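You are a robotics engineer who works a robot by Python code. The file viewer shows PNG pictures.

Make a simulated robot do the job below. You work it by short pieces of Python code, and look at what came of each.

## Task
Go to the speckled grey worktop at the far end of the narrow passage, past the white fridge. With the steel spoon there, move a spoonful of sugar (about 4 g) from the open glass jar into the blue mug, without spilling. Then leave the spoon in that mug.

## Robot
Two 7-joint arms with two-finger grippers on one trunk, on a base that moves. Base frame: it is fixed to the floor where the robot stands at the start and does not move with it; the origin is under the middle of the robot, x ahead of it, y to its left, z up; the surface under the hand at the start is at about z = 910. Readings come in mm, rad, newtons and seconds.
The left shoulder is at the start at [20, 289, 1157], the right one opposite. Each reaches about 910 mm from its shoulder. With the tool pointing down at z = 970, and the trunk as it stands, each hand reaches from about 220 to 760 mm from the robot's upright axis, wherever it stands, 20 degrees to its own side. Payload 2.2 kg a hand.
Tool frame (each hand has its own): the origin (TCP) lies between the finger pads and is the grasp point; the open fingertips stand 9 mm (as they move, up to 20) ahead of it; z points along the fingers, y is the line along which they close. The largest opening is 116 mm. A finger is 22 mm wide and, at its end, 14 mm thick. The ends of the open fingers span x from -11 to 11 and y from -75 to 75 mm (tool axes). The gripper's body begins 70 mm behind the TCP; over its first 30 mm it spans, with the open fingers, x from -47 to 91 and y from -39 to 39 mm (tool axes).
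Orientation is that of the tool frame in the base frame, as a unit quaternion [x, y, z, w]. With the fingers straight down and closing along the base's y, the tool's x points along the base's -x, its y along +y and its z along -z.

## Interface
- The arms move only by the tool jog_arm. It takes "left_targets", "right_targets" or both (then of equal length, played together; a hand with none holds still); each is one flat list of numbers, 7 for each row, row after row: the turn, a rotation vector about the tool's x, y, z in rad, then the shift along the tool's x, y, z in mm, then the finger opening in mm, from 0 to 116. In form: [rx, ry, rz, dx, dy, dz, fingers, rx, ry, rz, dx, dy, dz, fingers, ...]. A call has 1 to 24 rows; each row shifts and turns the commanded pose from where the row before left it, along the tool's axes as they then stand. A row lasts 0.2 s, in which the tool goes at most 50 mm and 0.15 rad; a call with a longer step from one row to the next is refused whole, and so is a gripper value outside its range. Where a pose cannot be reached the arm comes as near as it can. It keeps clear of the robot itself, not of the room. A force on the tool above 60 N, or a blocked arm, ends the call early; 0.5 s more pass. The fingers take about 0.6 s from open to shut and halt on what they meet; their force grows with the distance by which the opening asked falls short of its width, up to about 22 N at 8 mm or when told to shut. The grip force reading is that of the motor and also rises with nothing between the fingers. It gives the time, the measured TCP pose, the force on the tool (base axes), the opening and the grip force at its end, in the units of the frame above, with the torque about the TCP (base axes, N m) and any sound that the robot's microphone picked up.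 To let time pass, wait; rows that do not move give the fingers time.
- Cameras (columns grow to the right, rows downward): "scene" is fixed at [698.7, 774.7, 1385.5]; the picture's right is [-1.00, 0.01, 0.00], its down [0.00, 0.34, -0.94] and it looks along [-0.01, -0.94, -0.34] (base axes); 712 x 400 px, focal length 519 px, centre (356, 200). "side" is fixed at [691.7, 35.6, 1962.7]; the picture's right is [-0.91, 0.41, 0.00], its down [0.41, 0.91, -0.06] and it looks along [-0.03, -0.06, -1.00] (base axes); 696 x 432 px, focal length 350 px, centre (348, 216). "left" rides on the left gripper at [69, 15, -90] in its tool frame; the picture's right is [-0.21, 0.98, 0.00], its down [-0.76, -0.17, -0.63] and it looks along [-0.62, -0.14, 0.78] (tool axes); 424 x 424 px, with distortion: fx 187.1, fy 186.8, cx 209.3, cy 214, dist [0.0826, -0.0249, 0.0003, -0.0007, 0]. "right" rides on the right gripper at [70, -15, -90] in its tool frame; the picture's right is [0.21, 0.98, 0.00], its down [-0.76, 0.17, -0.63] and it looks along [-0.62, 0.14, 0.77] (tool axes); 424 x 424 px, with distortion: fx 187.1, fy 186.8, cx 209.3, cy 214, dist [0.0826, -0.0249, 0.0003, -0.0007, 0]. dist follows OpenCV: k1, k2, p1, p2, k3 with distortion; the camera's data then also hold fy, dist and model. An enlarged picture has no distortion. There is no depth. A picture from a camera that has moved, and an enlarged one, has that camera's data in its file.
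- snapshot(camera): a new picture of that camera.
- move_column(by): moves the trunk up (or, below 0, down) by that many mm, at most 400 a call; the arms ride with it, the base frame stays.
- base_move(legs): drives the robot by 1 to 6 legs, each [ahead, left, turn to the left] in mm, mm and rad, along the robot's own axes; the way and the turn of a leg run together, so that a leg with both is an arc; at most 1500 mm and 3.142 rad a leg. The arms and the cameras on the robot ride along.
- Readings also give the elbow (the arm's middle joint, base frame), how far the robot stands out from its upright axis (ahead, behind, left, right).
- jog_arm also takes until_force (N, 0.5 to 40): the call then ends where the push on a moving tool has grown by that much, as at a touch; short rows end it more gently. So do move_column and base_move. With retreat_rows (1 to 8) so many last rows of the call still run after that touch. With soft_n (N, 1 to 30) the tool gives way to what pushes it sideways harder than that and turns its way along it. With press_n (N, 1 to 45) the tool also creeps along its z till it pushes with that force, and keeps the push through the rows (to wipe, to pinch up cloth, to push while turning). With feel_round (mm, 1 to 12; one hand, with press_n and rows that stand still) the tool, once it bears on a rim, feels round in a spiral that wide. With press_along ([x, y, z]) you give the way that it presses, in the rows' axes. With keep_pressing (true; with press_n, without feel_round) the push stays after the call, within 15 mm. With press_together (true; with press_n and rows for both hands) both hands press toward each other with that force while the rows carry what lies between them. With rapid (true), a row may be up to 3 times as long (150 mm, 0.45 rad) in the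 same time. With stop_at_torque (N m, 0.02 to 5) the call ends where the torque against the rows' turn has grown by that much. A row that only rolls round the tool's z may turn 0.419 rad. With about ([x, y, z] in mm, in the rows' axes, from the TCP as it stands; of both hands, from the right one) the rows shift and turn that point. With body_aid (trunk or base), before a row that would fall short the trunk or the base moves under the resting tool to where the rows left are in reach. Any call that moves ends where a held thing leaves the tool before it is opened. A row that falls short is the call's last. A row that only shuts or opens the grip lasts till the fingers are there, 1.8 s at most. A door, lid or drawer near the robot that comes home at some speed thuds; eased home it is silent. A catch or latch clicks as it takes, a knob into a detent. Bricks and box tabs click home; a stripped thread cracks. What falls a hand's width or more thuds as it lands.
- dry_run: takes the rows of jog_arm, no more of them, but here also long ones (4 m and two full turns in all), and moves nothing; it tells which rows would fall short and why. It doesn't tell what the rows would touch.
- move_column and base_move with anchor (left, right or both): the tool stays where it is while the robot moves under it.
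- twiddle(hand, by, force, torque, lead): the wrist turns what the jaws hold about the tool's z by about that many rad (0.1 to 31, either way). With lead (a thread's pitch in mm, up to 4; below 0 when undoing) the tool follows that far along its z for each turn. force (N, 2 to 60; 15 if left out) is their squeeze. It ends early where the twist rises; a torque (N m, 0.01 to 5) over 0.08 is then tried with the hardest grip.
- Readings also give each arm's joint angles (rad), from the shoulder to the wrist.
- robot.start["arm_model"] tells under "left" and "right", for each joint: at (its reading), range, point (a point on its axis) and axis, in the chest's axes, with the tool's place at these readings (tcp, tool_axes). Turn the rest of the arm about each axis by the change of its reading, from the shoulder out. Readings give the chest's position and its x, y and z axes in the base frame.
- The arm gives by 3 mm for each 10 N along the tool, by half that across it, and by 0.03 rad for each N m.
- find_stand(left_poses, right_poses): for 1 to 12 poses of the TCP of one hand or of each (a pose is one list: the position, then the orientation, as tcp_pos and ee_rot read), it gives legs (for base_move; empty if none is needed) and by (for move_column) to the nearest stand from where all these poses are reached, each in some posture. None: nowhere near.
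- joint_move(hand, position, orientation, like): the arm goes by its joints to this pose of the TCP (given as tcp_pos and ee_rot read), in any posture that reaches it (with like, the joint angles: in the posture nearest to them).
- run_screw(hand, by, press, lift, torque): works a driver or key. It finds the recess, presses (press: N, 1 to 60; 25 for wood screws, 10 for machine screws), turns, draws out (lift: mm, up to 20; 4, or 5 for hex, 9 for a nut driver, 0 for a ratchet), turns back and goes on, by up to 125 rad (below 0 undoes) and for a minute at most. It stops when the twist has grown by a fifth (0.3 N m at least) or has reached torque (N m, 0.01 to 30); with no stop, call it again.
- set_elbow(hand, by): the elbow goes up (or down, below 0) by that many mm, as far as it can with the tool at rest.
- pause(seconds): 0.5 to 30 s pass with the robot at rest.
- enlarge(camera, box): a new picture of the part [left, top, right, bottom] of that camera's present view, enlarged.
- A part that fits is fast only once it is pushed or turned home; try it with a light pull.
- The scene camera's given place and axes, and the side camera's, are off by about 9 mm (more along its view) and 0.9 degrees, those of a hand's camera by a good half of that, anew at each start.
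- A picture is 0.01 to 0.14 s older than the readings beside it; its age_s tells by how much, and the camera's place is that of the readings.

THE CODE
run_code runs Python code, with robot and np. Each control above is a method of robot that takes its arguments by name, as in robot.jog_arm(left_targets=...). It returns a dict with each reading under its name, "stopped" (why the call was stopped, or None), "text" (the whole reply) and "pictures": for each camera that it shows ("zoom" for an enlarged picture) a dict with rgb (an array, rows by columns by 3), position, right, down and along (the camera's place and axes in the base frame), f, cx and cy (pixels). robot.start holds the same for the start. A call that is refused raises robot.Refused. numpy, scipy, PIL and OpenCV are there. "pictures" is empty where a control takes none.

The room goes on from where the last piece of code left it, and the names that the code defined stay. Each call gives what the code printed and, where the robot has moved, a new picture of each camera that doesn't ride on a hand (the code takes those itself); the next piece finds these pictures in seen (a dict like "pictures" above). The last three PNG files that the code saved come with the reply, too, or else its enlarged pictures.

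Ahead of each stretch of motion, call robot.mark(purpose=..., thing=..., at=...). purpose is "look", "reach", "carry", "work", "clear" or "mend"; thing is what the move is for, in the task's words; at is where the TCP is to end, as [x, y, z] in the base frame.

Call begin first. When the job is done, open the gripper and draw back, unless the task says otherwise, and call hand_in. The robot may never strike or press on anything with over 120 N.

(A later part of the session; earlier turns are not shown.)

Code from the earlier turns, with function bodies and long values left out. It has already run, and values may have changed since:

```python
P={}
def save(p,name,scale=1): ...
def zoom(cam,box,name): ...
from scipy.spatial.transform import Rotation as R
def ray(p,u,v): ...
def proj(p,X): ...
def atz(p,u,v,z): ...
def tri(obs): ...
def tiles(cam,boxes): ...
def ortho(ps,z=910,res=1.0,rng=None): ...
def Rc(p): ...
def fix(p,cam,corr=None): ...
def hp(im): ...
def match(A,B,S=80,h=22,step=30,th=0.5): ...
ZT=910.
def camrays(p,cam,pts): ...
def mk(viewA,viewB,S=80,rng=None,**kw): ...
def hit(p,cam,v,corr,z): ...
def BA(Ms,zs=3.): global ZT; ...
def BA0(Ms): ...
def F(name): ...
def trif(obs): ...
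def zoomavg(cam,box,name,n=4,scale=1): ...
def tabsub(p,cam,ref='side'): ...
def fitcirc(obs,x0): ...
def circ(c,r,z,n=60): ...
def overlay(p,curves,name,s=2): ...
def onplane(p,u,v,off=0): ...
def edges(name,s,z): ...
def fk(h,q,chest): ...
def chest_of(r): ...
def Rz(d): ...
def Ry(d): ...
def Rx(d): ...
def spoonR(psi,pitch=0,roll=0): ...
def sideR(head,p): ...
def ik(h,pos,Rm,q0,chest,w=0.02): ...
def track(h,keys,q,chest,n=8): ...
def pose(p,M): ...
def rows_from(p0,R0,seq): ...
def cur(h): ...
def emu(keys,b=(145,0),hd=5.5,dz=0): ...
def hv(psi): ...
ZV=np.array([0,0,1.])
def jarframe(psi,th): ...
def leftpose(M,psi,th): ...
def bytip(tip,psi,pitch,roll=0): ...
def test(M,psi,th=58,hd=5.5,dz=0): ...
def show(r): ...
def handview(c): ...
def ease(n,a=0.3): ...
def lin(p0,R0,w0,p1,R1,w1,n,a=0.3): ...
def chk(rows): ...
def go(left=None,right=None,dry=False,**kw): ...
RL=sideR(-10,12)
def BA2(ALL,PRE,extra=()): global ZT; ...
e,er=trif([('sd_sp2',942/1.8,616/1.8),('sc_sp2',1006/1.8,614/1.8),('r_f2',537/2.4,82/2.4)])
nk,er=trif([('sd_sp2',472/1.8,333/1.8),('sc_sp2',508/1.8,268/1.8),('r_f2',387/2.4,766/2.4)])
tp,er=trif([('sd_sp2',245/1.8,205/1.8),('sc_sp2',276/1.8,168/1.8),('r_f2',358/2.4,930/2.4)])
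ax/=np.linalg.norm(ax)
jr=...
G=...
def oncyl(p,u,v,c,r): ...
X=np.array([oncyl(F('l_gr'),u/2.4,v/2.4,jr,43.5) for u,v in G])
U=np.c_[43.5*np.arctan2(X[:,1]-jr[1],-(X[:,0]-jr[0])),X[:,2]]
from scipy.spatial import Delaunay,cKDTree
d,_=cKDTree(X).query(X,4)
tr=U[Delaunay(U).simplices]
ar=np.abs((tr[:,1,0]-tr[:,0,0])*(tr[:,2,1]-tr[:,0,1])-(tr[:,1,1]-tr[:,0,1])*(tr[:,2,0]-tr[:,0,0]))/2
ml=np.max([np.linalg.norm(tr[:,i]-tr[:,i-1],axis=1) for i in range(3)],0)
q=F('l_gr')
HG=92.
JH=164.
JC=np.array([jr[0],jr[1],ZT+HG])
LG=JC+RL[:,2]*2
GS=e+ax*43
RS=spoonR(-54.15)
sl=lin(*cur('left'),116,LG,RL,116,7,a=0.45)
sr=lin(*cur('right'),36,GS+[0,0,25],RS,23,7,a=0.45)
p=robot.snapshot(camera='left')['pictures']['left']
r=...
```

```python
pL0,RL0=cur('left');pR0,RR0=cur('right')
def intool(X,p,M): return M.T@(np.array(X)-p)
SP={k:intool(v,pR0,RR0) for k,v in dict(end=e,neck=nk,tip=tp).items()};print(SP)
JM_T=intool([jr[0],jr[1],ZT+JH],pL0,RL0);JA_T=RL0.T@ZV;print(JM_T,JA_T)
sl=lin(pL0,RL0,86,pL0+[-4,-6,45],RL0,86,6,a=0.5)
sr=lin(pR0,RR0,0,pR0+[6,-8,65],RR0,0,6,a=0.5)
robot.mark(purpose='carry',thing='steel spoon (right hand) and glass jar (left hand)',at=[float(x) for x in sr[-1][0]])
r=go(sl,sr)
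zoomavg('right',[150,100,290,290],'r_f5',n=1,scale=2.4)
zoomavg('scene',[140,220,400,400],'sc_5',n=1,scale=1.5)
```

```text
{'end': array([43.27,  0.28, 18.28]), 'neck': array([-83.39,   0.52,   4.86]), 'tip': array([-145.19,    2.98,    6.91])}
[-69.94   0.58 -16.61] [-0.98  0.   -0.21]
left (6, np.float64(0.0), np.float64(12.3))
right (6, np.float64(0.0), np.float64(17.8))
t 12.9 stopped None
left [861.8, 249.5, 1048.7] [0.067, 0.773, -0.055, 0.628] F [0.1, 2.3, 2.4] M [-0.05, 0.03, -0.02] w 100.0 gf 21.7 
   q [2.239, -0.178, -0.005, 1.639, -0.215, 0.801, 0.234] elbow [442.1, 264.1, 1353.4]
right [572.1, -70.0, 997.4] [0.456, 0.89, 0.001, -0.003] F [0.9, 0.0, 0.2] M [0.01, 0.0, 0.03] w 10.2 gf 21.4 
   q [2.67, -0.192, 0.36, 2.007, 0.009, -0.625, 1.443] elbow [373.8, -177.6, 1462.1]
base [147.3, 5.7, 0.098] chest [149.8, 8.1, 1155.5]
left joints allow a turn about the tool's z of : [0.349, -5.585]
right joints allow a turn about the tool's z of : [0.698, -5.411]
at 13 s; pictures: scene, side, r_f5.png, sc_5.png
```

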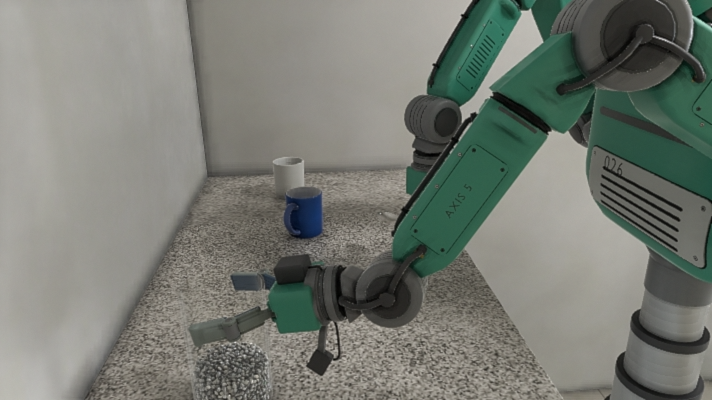

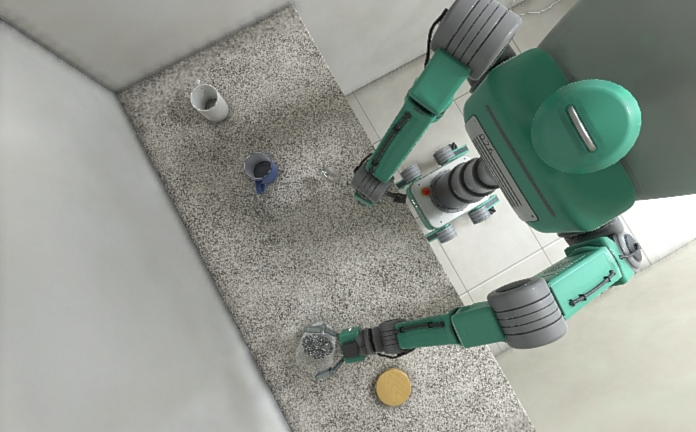

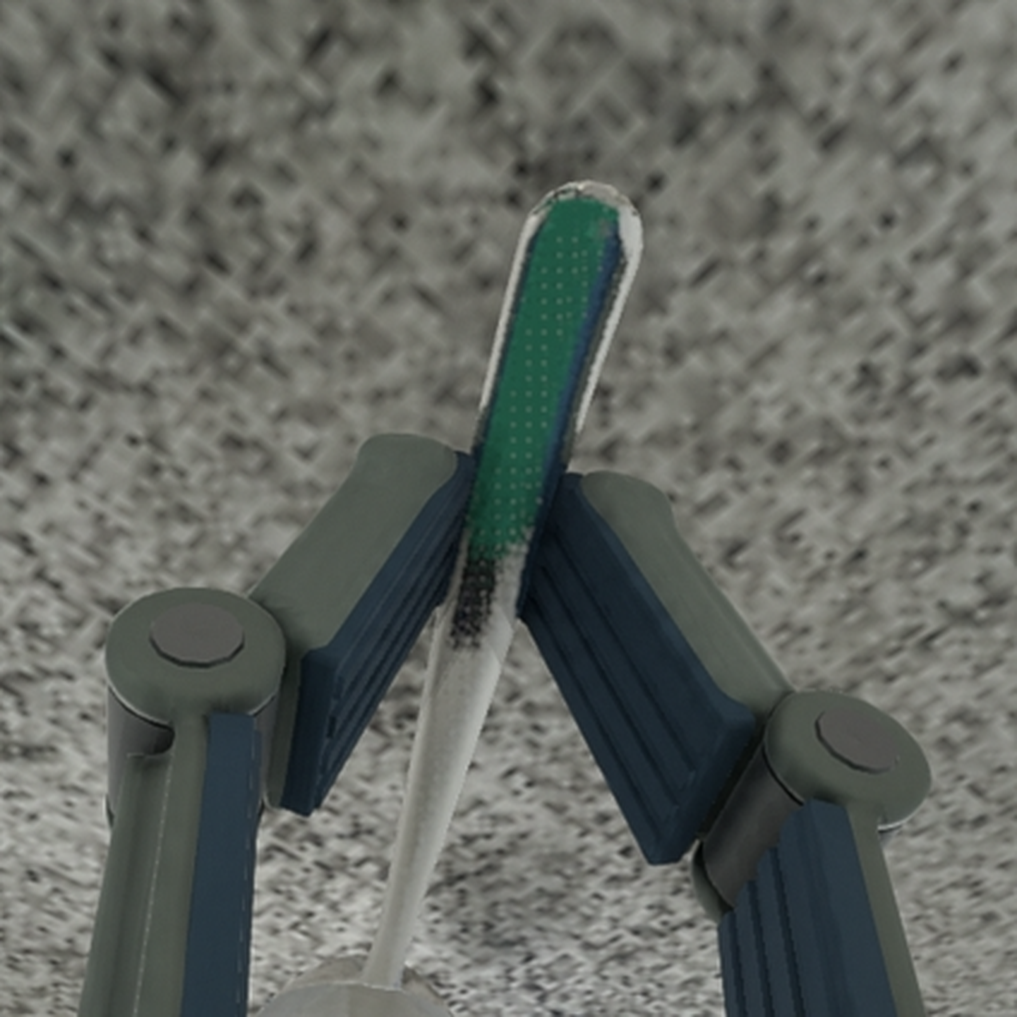

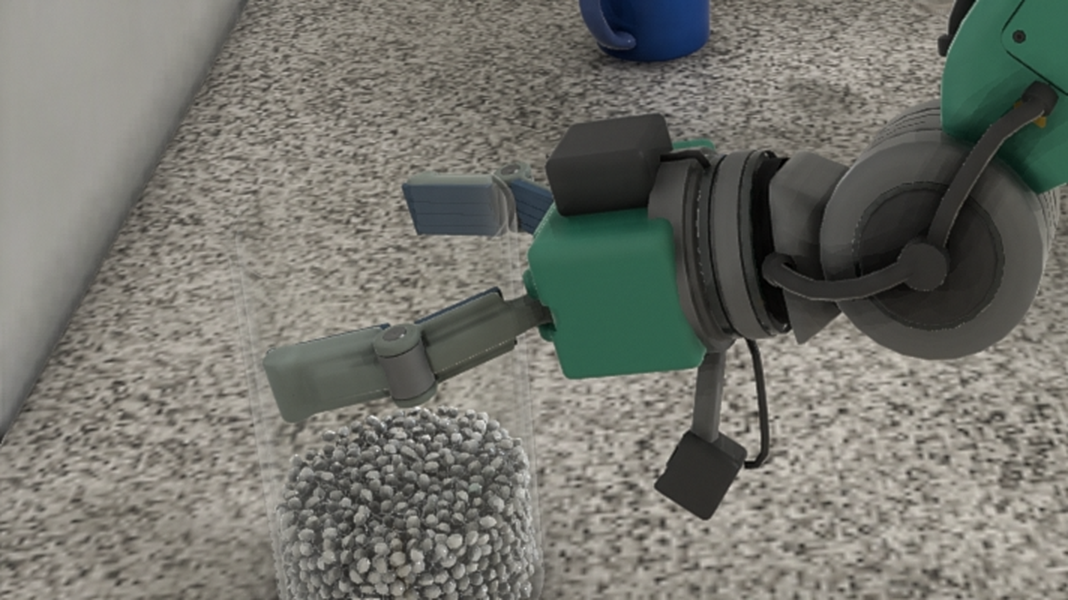

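```python
print(r['text'])
p=robot.snapshot(camera='left')['pictures']['left']; P['l_5']=p
cs=[circ(jr,47.5,jr[2]),circ(jr,50,ZT+5),circ(jr,45,965)]
overlay(F('l_5'),cs,'a.png',2.2)
overlay(F('sc_5'),cs,'b.png',1.6)
zoomavg('side',[270,300,400,400],'sd_5',n=1,scale=1.5)
overlay(F('sd_5'),cs,'sd_5.png',1.6)
```

```text
time: 12.9
left_tcp_pos: [861.8, 249.5, 1048.7]
left_ee_rot: [0.067, 0.773, -0.055, 0.628]
left_contact_force: [0.1, 2.3, 2.4]
left_moment: [-0.05, 0.03, -0.02]
left_width: 100.0
left_finger_force: 21.7
left_joint angles: [2.239, -0.178, -0.005, 1.639, -0.215, 0.801, 0.234]
left_elbow: [442.1, 264.1, 1353.4]
right_tcp_pos: [572.1, -70.0, 997.4]
right_ee_rot: [0.456, 0.89, 0.001, -0.003]
right_contact_force: [0.9, 0.0, 0.2]
right_moment: [0.01, 0.0, 0.03]
right_width: 10.2
right_finger_force: 21.4
right_joint angles: [2.67, -0.192, 0.36, 2.007, 0.009, -0.625, 1.443]
right_elbow: [373.8, -177.6, 1462.1]
left joints allow a turn about the tool's z of: [0.349, -5.585]
right joints allow a turn about the tool's z of: [0.698, -5.411]
trunk travel left (down, up): [-300.0, 190.0]
robot x, y, heading: [147.3, 5.7, 0.098]
stands out: [768.0, 309.0, 356.0, 355.0]
chest position: [149.8, 8.1, 1155.5]
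chest axes: [[0.9952, 0.0977, -0.0041], [-0.0977, 0.9952, -0.0009], [0.004, 0.0013, 1.0]]
at 13 s; pictures: a.png, b.png, sd_5.png
```

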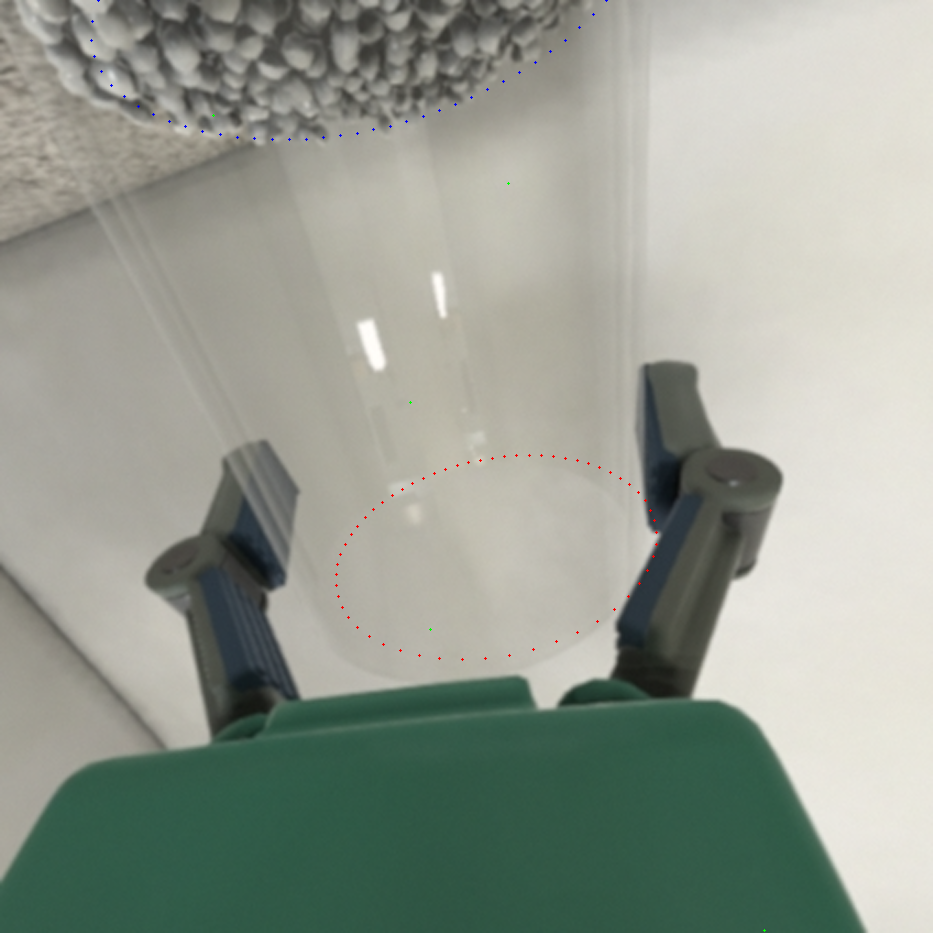

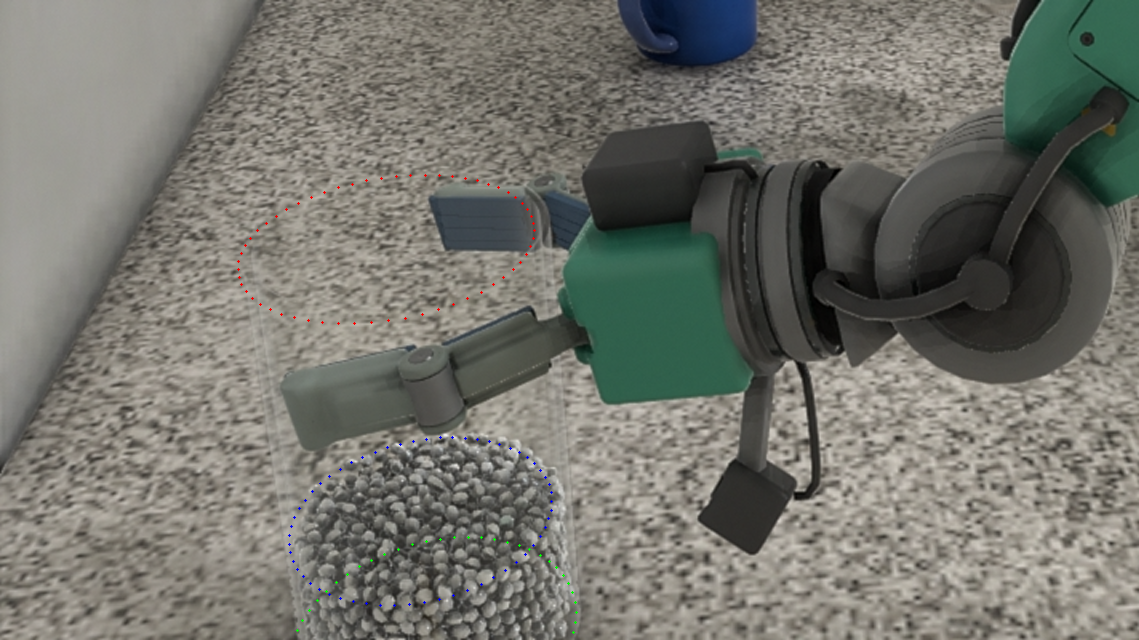

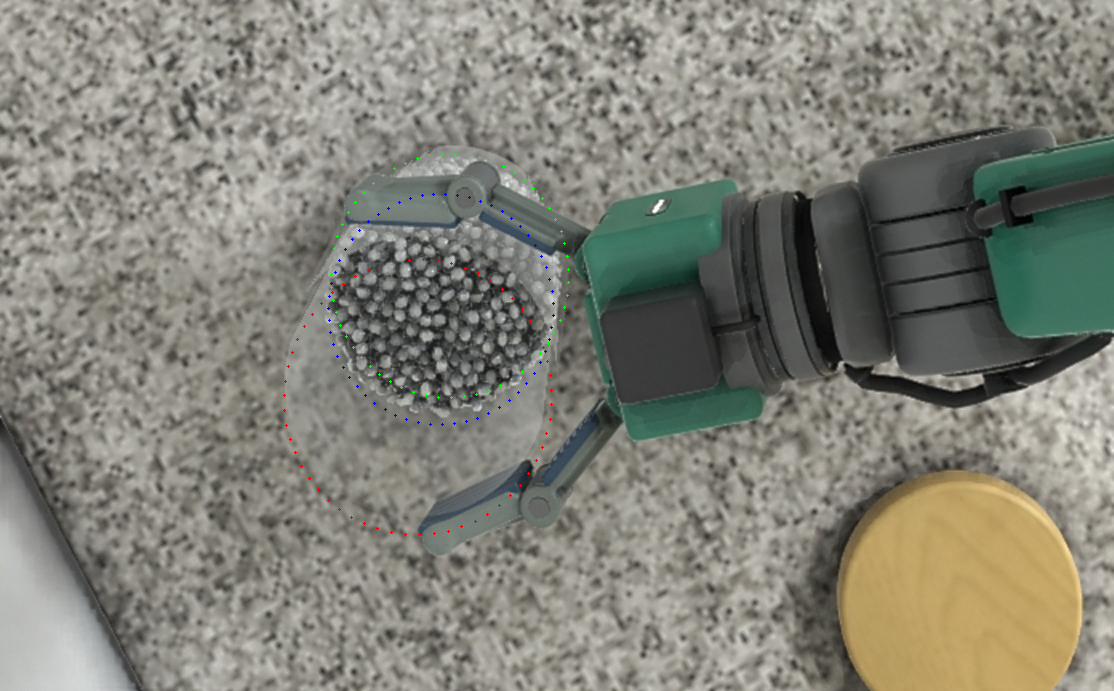

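```python
zoomavg('scene',[172,333,290,400],'sc_gr5',n=2,scale=1.8)
zoomavg('left',[60,130,380,350],'l_f5',n=2,scale=2.6)
zoomavg('side',[285,310,365,385],'sd_f5',n=2,scale=1.8)
print(robot.snapshot(camera='left')['text'])
```

```text
taken
at 13 s; pictures: sc_gr5.png, l_f5.png, sd_f5.png
```

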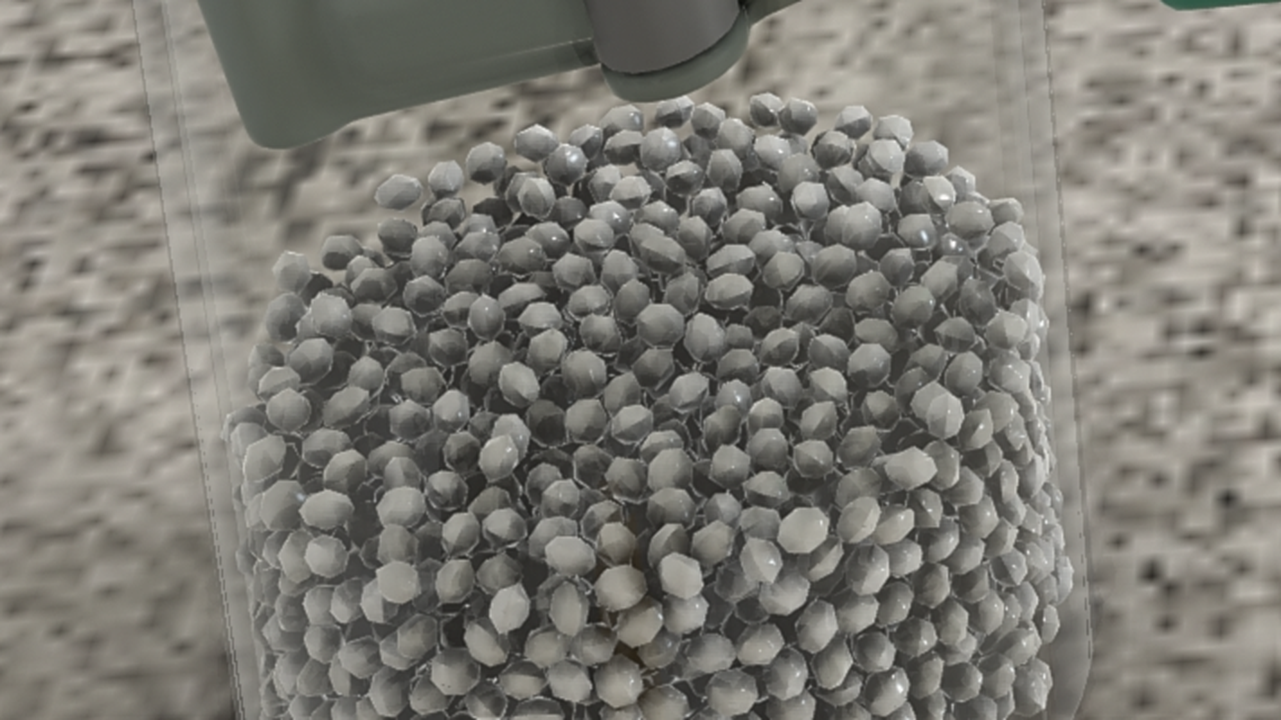

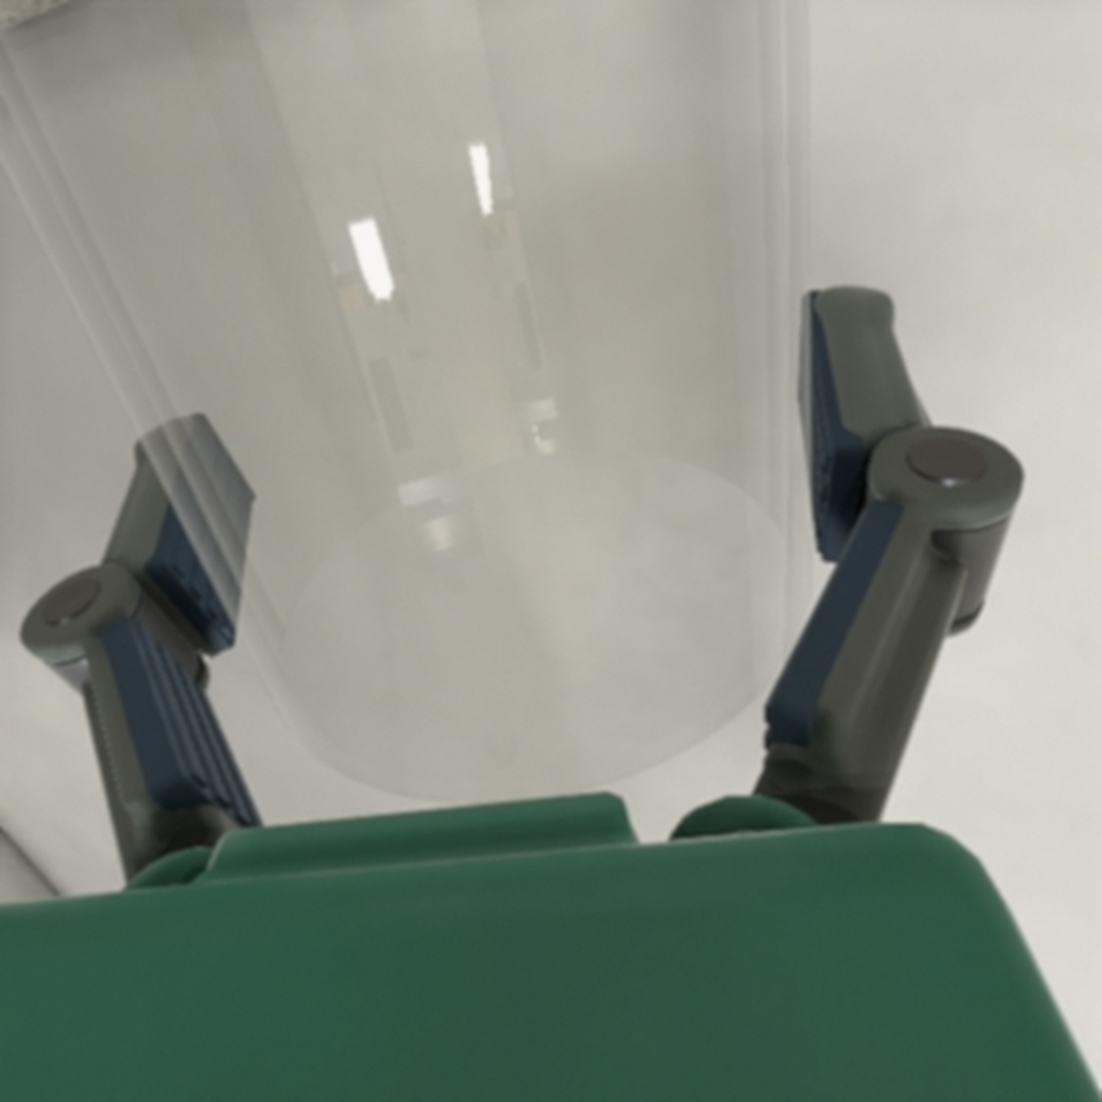

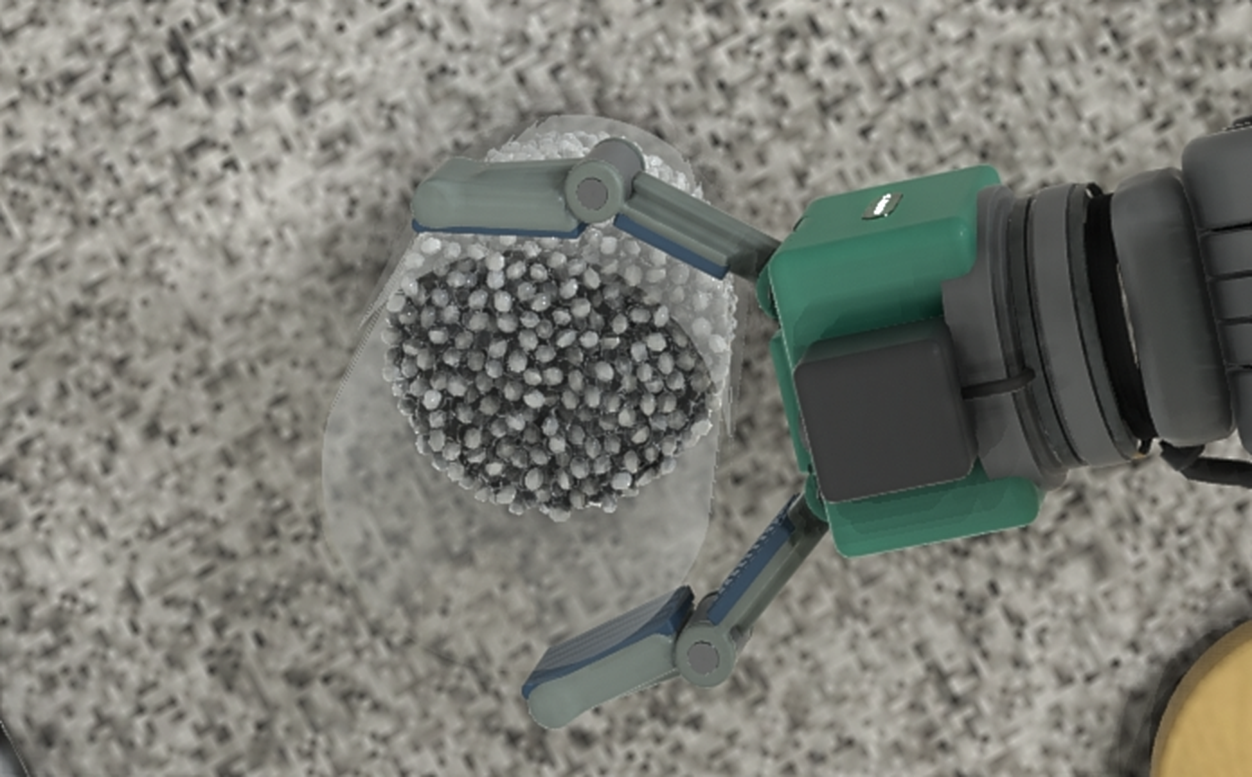

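```python
JR=50.5;RHO=4.
J1=np.array([861.4,250.5,ZT]);HG=100.
PSI=80.;TH=58.
h_=hv(PSI)
def jar_tilt(J,th):
    # returns bottom centre and rotation for the jar rolled on its edge toward -h
    t=np.radians(th);Q=R.from_rotvec(np.cross(h_,ZV)*t).as_matrix()
    c0=J-h_*(JR-RHO)+ZV*RHO
    return c0-h_*RHO*t+Q@(J-c0),Q
def left_for(J,th):
    B,Q=jar_tilt(J,th);return B+Q@(ZV*HG+RL[:,2]*2.5),Q@RL
def mouth(J,th):
    B,Q=jar_tilt(J,th);return B+Q@ZV*JH,Q@ZV,Q@h_
TIPT=SP['tip'].copy();TIPT[1]=1.5
for J2 in ([803,160,ZT],[795,150,ZT],[810,175,ZT]):
    J2=np.array(J2);M,a,u=mouth(J2,TH);print(J2,M,a,u,left_for(J2,TH)[0])
    pr=cur('right')
    RK=[pr,bytip(M+25*a-10*u,PSI,22),bytip(M+25*a-10*u,PSI,22),bytip(M-125*a-5*u,PSI,24),bytip(M-112*a+20*u,PSI,8),bytip(M+20*a,PSI,0),bytip([817,-252,1030],90,0),([817,-303,1050],spoonR(90,57))]
    LK=[left_for(J1,0),left_for(J2,0)]+[left_for(J2,TH)]*4+[left_for(J2,0),left_for(J1,0)]
    go([(p,m,86) for p,m in LK],[(p,m,0) for p,m in RK],dry=True)
```

```text
[803.   160.   910.27] [ 774.94    0.86 1038.49] [-0.15 -0.84  0.53] [0.09 0.52 0.85] [ 786.85   54.32 1004.3 ]
left (8, np.float64(1.012), np.float64(107.7))
right (8, np.float64(2.358), np.float64(249.0))
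every row is in reach
[795.   150.   910.27] [ 766.94   -9.14 1038.49] [-0.15 -0.84  0.53] [0.09 0.52 0.85] [ 778.85   44.32 1004.3 ]
left (8, np.float64(1.012), np.float64(120.5))
right (8, np.float64(2.358), np.float64(241.9))
every row is in reach
[810.   175.   910.27] [ 781.94   15.86 1038.49] [-0.15 -0.84  0.53] [0.09 0.52 0.85] [ 793.85   69.32 1004.3 ]
left (8, np.float64(1.012), np.float64(107.0))
right (8, np.float64(2.358), np.float64(261.6))
every row is in reach
at 13 s; pictures: scene, side
```

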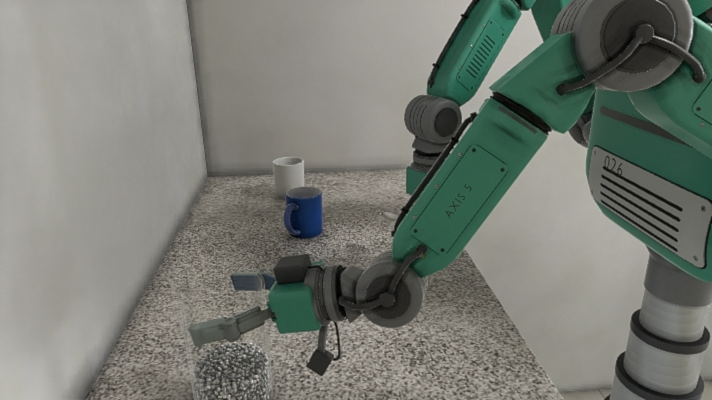

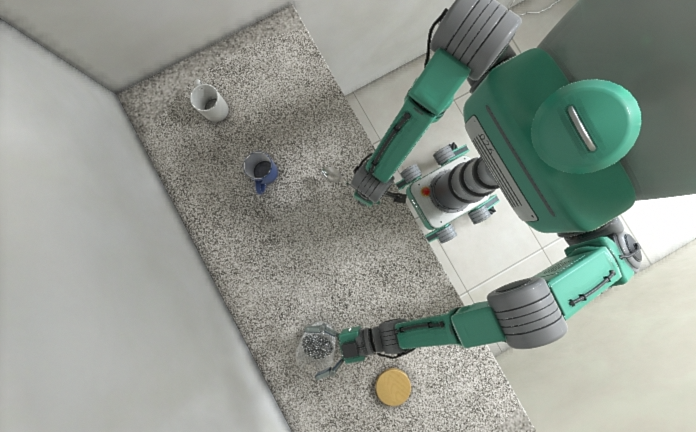

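```python
J2=np.array([806,166,ZT])
pts=np.array([[91,y,z] for y in (-5,35) for z in (-70,-105)]+[[x,y,-70] for x in (-47,35) for y in (-39,39)]+[[x,-72,z] for x in(-13,13) for z in (12,-35)])
for th in (0,10,20,30,45,58,65):
    p,m=left_for(J2,th);print(th,round(((pts@m.T+p)[:,2]).min()-ZT,1),end='; ')
pl,Rl=cur('left');p1,R1=left_for(J1,0)
sl=[(pl,Rl,106),(pl,Rl,112)]+lin(pl,Rl,112,p1,R1,112,5,a=0.5)+[(p1,R1,104),(p1,R1,96),(p1,R1,0)]
robot.mark(purpose='mend',thing='glass jar',at=[float(x) for x in p1])
r=go(sl,None);print(p1)
p=robot.snapshot(camera='left')['pictures']['left']; P['l_6']=p
overlay(F('l_6'),[circ(J1,47.5,ZT+JH),circ(J1,45,965),circ(J1,50.5,990)],'a.png',2.2)
```

```text
0 25.0; 10 31.9; 20 37.9; 30 43.0; 45 42.7; 58 24.9; 65 14.8; left (10, np.float64(0.001), np.float64(13.2))
t 16.4 stopped None
left [863.6, 249.5, 1008.7] [0.066, 0.775, -0.052, 0.627] F [0.5, 1.5, 3.1] M [0.04, -0.02, -0.05] w 100.9 gf 21.2 
   q [2.15, -0.183, -0.016, 1.604, -0.194, 0.846, 0.211] elbow [457.6, 262.1, 1324.5]
right [572.3, -70.4, 997.2] [0.456, 0.89, 0.001, -0.003] F [-1.2, 0.3, -0.9] M [0.04, 0.01, -0.01] w 10.2 gf 21.3 
   q [2.67, -0.192, 0.36, 2.005, 0.009, -0.625, 1.443] elbow [370.2, -179.1, 1458.7]
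base [147.3, 5.6, 0.098] chest [149.8, 7.8, 1155.5]
right_mean force : [-0.14, 0.03, -0.5]
left joints allow a turn about the tool's z of : [0.524, -5.585]
left_mean force : [0.29, 1.24, 2.0]
[ 863.81  250.08 1009.75]
at 16 s; pictures: scene, side, a.png
```

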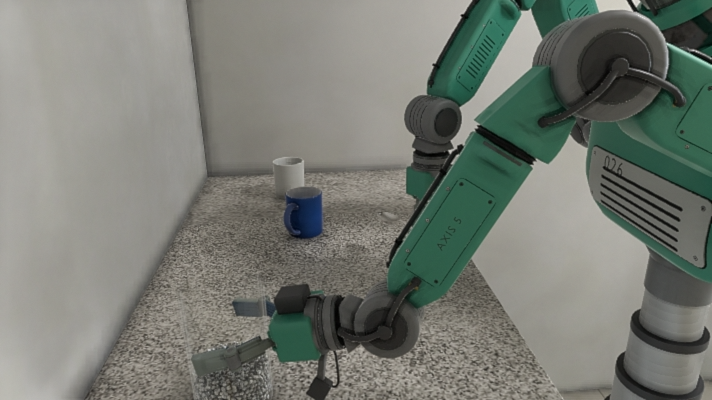

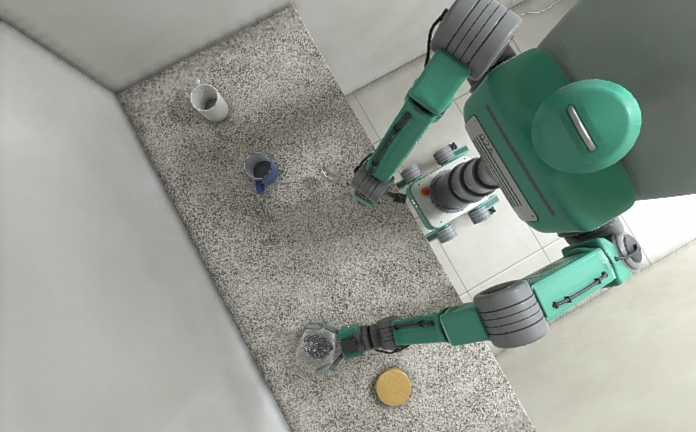

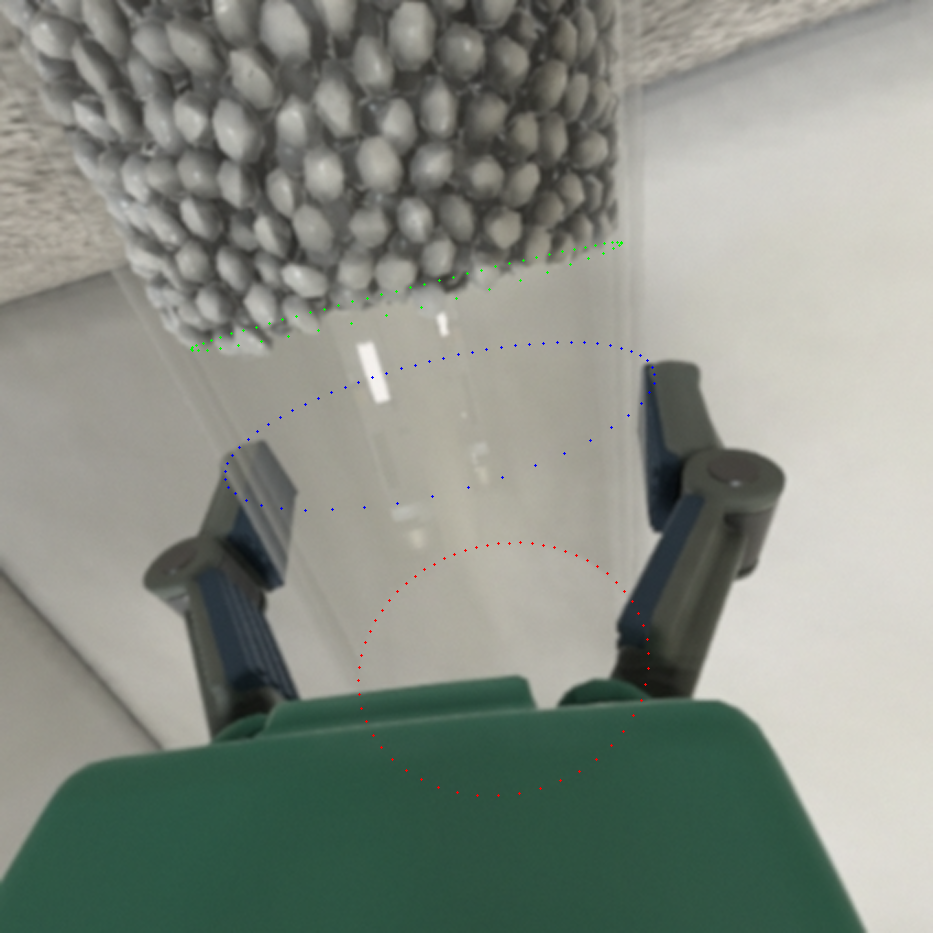

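```python
pl,Rl=cur('left');HG=99.5
M,a,u=mouth(J2,TH)
p2,R2=left_for(J2,0)
pre=bytip(M+28*a-8*u,PSI,22)
sl=lin(pl,Rl,0,p2+[0,0,0.8],R2,0,22,a=0.35)
sr=lin(*cur('right'),0,*pre,0,22,a=0.22)
robot.mark(purpose='carry',thing='steel spoon (right hand) and glass jar (left hand)',at=[float(x) for x in pre[0]])
r=go(sl,sr);print(p2,pre[0])
zoomavg('scene',[150,150,450,400],'sc_7',n=1)
overlay(F('sc_7'),[circ(J2,47.5,ZT+JH),circ(J2,45,965),circ(J2,50.5,ZT)],'sc_7.png',2)
p=robot.snapshot(camera='right')['pictures']['right']; P['r_7']=p;save(p,'r7.png',2)
```

```text
left (22, np.float64(0.0), np.float64(6.4))
right (22, np.float64(0.131), np.float64(12.5))
t 21.7 stopped None
left [808.0, 163.8, 1009.4] [0.071, 0.775, -0.056, 0.626] F [1.4, -0.8, -1.8] M [-0.07, -0.08, 0.0] w 100.9 gf 21.1 
   q [2.217, -0.148, 0.262, 1.798, 0.028, 0.949, -0.14] elbow [445.7, 264.5, 1349.5]
right [750.5, -148.9, 1107.2] [-0.63, 0.752, -0.125, -0.146] F [0.4, -1.2, -0.4] M [-0.05, 0.02, -0.01] w 10.2 gf 21.4 
   q [2.276, 0.087, 0.637, 1.175, -0.808, -1.567, -0.691] elbow [485.5, -261.0, 1371.8]
base [147.3, 5.6, 0.098] chest [152.5, 7.3, 1155.9]
left joints allow a turn about the tool's z of : [0.349, -5.585]
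right joints allow a turn about the tool's z of : [3.316, -2.443]
[ 808.41  165.58 1009.25] [ 751.63 -150.98 1107.33]
at 22 s; pictures: scene, side, sc_7.png, r7.png
```

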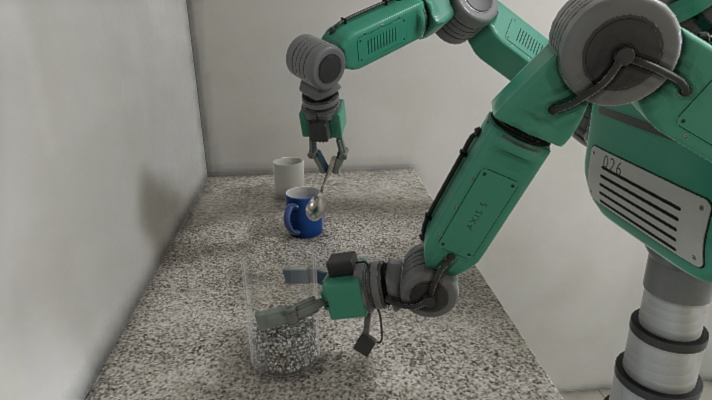

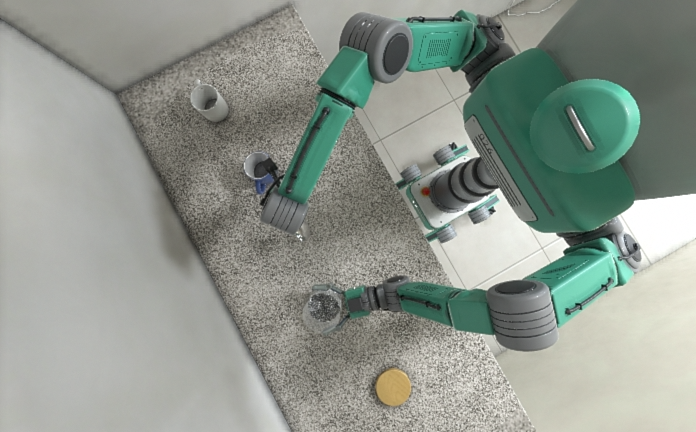

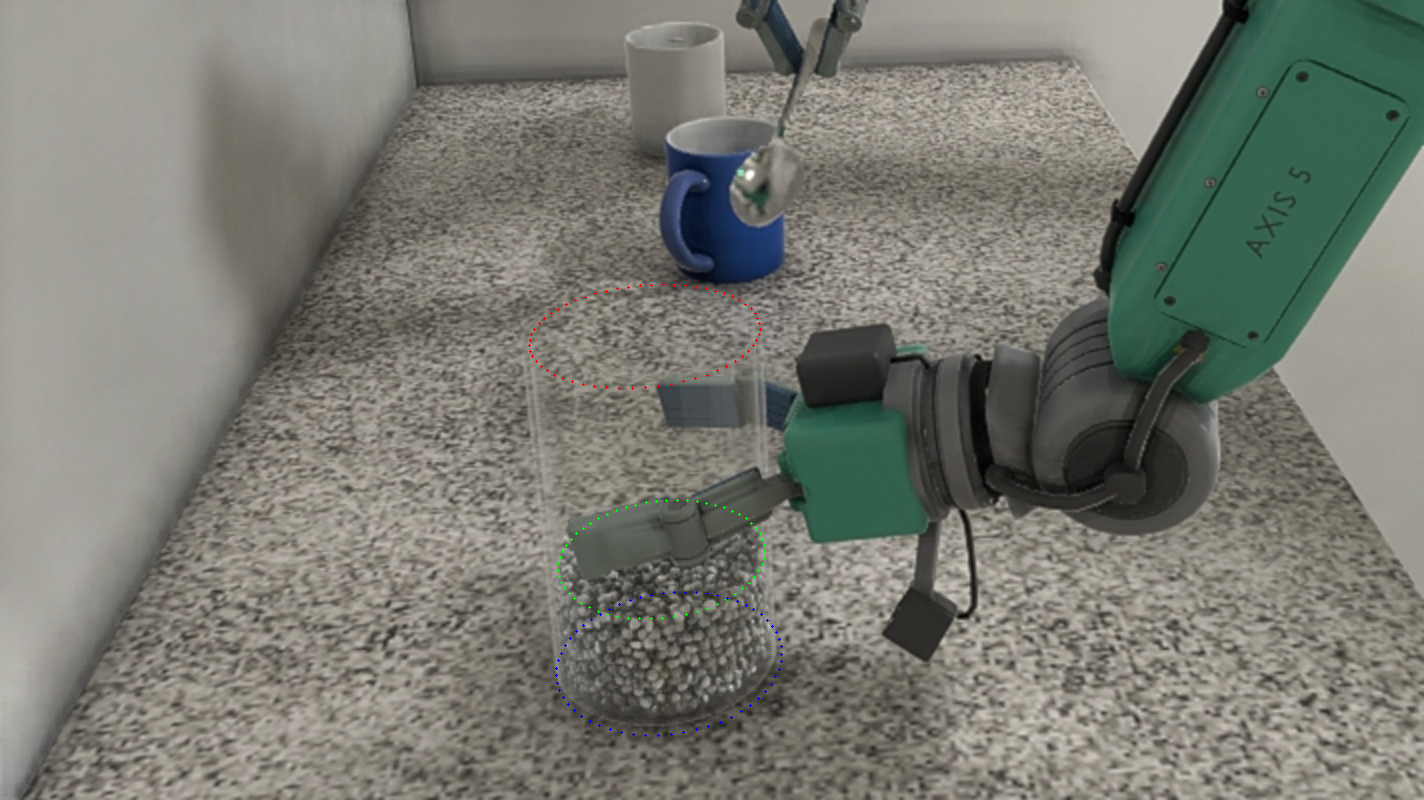

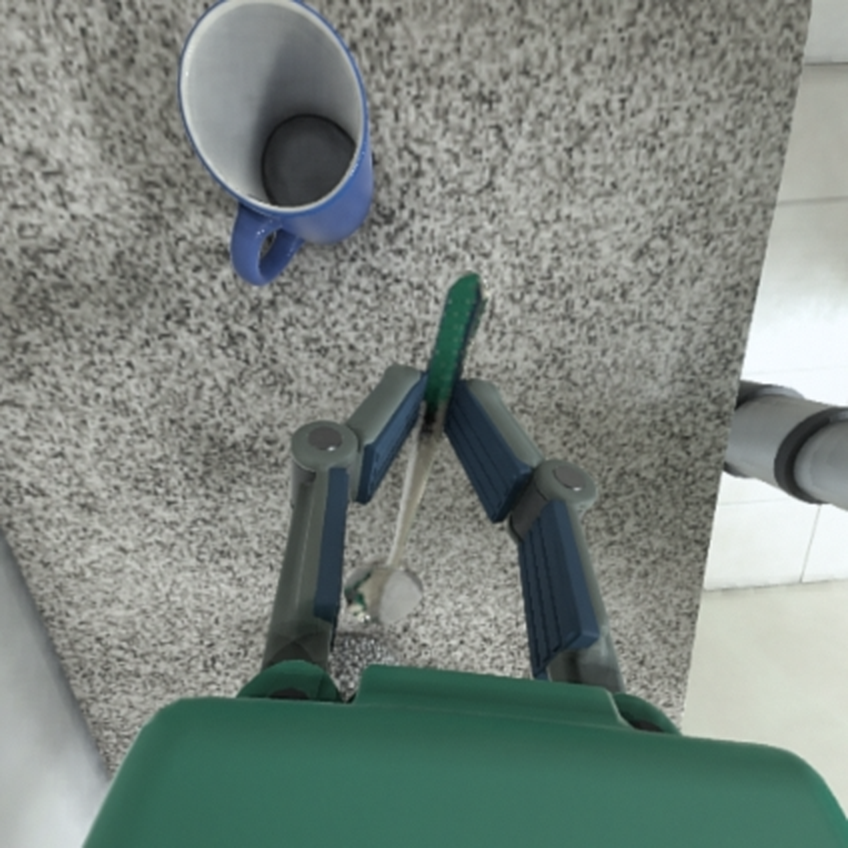

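```python
zoomavg('right',[150,100,290,290],'r_f7',n=1,scale=2.4)
zoomavg('right',[155,260,230,335],'r_b7',n=1,scale=2)
zoomavg('scene',[270,135,370,230],'sc_s7',n=1,scale=2)
```

```text
at 22 s; pictures: r_f7.png, r_b7.png, sc_s7.png
```

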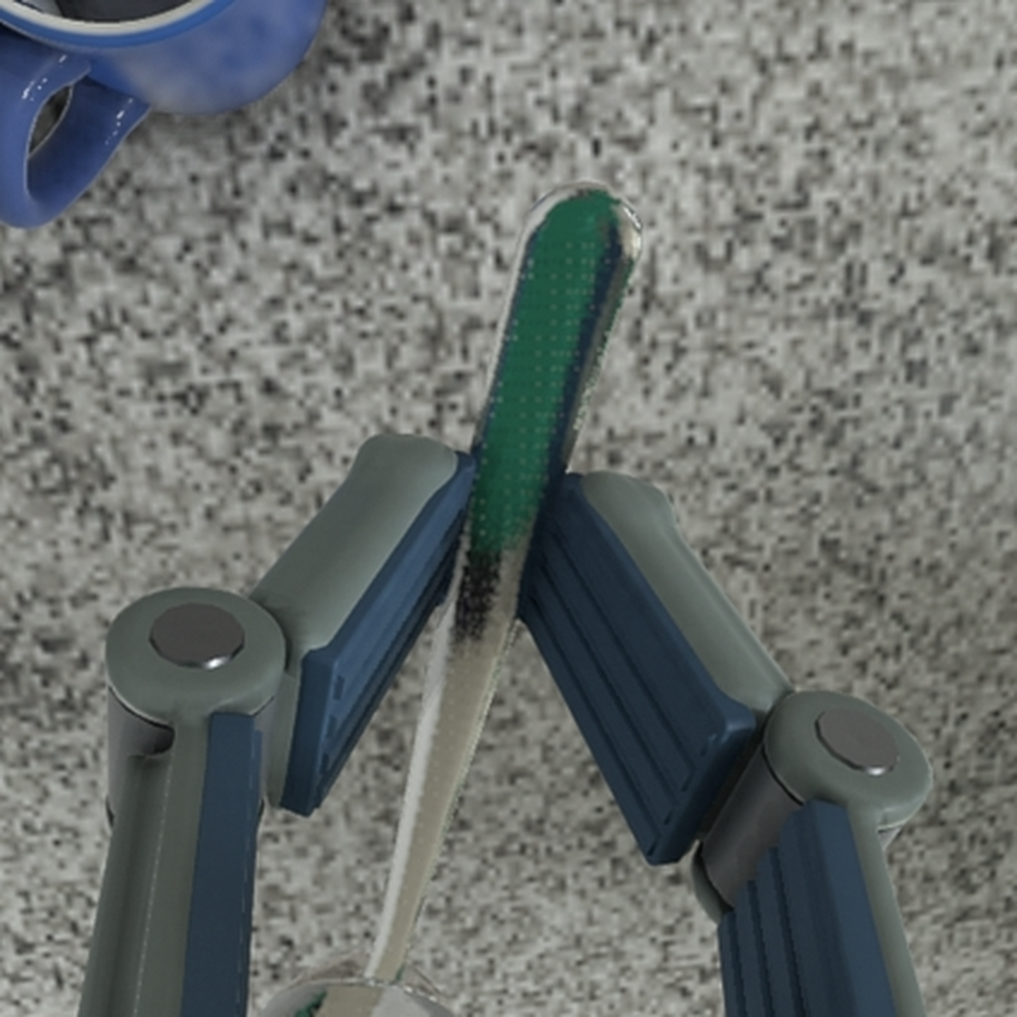

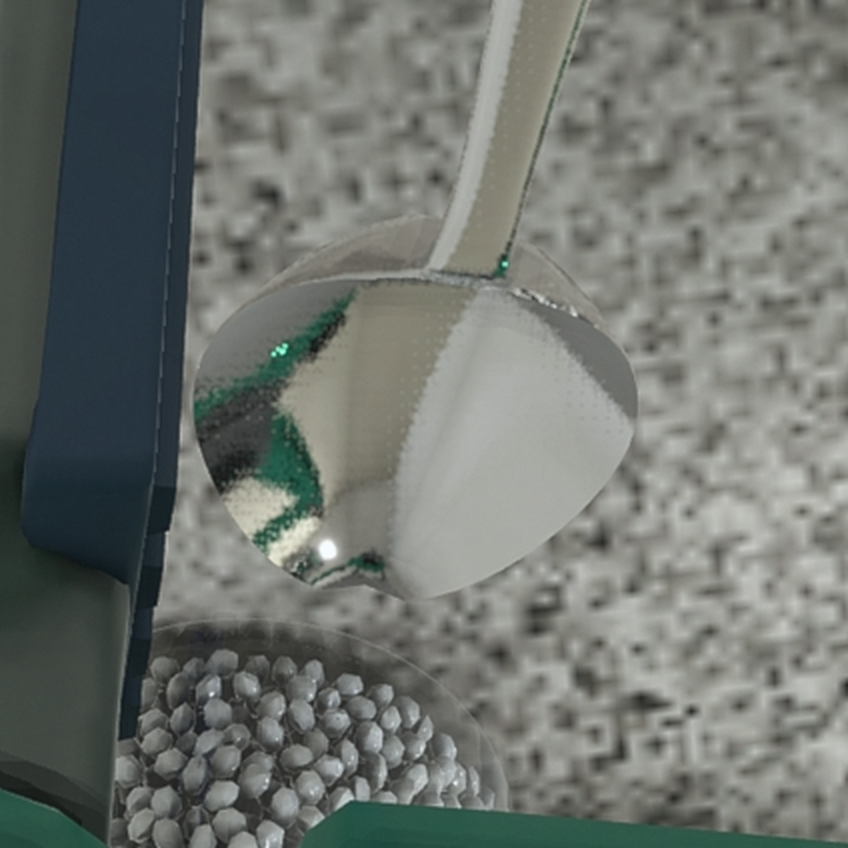

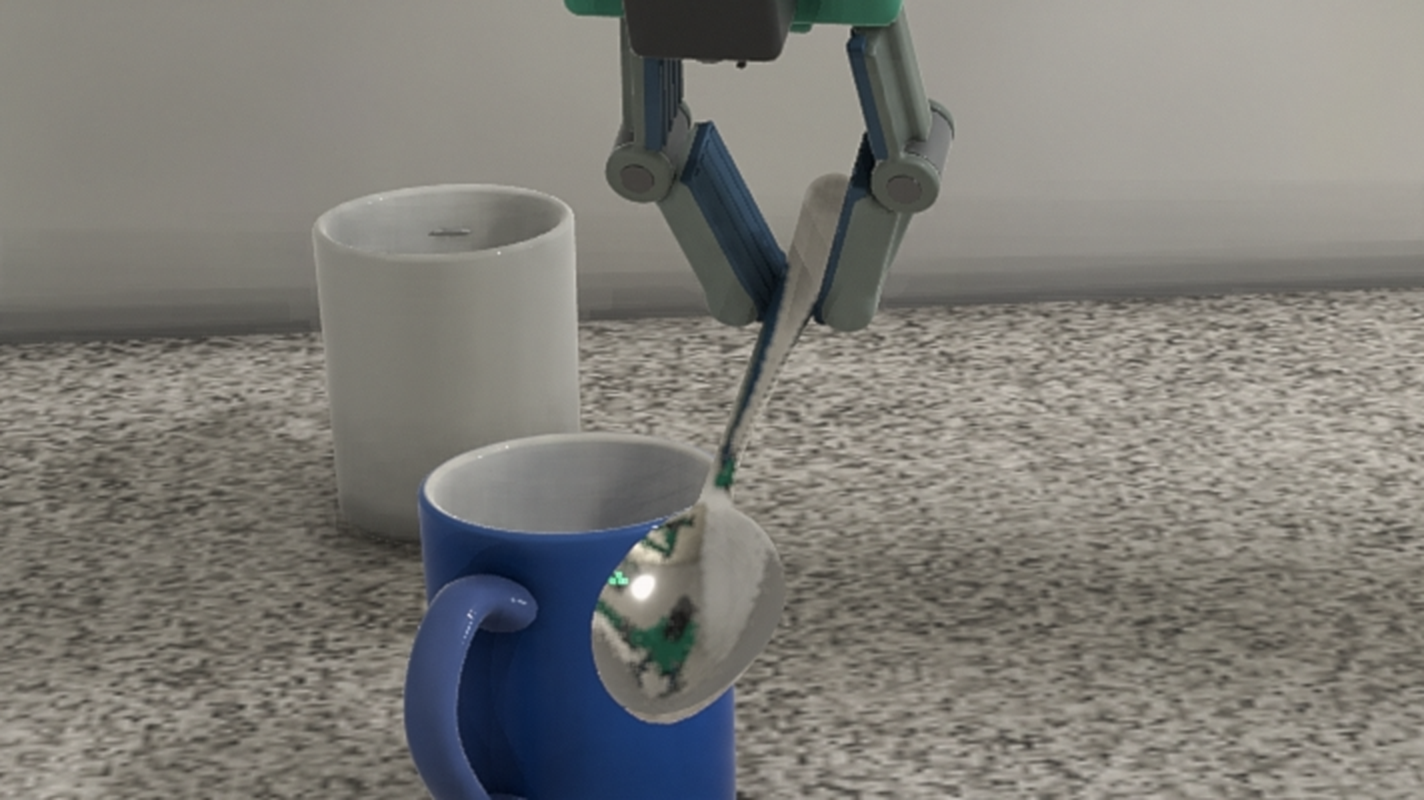

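```python
pl,Rl=cur('left');J2=J2+(pl-left_for(J2,0)[0])*[1,1,0];print(J2,np.degrees(R.from_matrix(Rl@RL.T).as_rotvec()))
sl=[(*left_for(J2,TH*s),0) for s in ease(20,0.35)]
robot.mark(purpose='work',thing='glass jar',at=[float(x) for x in sl[-1][0]])
r=go(sl,None);print(sl[-1][0])
def circ3(C,a,r_,n=60):
    b=np.cross(a,[1,0,0.]);b/=np.linalg.norm(b);c=np.cross(a,b);t=np.linspace(0,2*np.pi,n)
    return C+r_*(np.cos(t)[:,None]*b+np.sin(t)[:,None]*c)
M,a,u=mouth(J2,TH)
cs=[circ3(M,a,47.5),circ3(M-a*JH,a,50.5),circ3(M-a*108,a,46)]
zoomavg('scene',[200,180,400,380],'sc_8',n=1);overlay(F('sc_8'),cs,'sc_8.png',2)
zoomavg('side',[260,215,400,345],'sd_8',n=1);overlay(F('sd_8'),cs,'sd_8.png',2)
p=robot.snapshot(camera='left')['pictures']['left']; P['l_8']=p;overlay(F('l_8'),cs,'l8.png',2.2)
```

```text
[805.59 164.22 910.27] [ 0.14  0.13 -0.37]
left (20, np.float64(0.071), np.float64(7.8))
t 26.8 stopped None
left [789.9, 60.3, 1003.3] [0.365, 0.651, 0.328, 0.579] F [-0.4, -0.6, -6.3] M [-0.27, 0.05, 0.0] w 100.6 gf 21.3 
   q [2.046, -0.19, 0.618, 1.679, 0.403, 1.25, -1.613] elbow [470.8, 241.8, 1294.3]
right [751.5, -149.2, 1106.3] [-0.63, 0.752, -0.125, -0.146] F [-0.6, -0.3, 0.1] M [-0.03, 0.03, 0.01] w 10.2 gf 21.6 
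   q [2.278, 0.087, 0.639, 1.175, -0.808, -1.571, -0.693] elbow [487.1, -261.3, 1375.0]
base [147.3, 5.6, 0.098] chest [151.9, 6.8, 1153.9]
left joints allow a turn about the tool's z of : [0.524, -6.283]
[ 789.51   58.96 1004.03]
at 27 s; pictures: scene, side, sc_8.png, sd_8.png, l8.png
```

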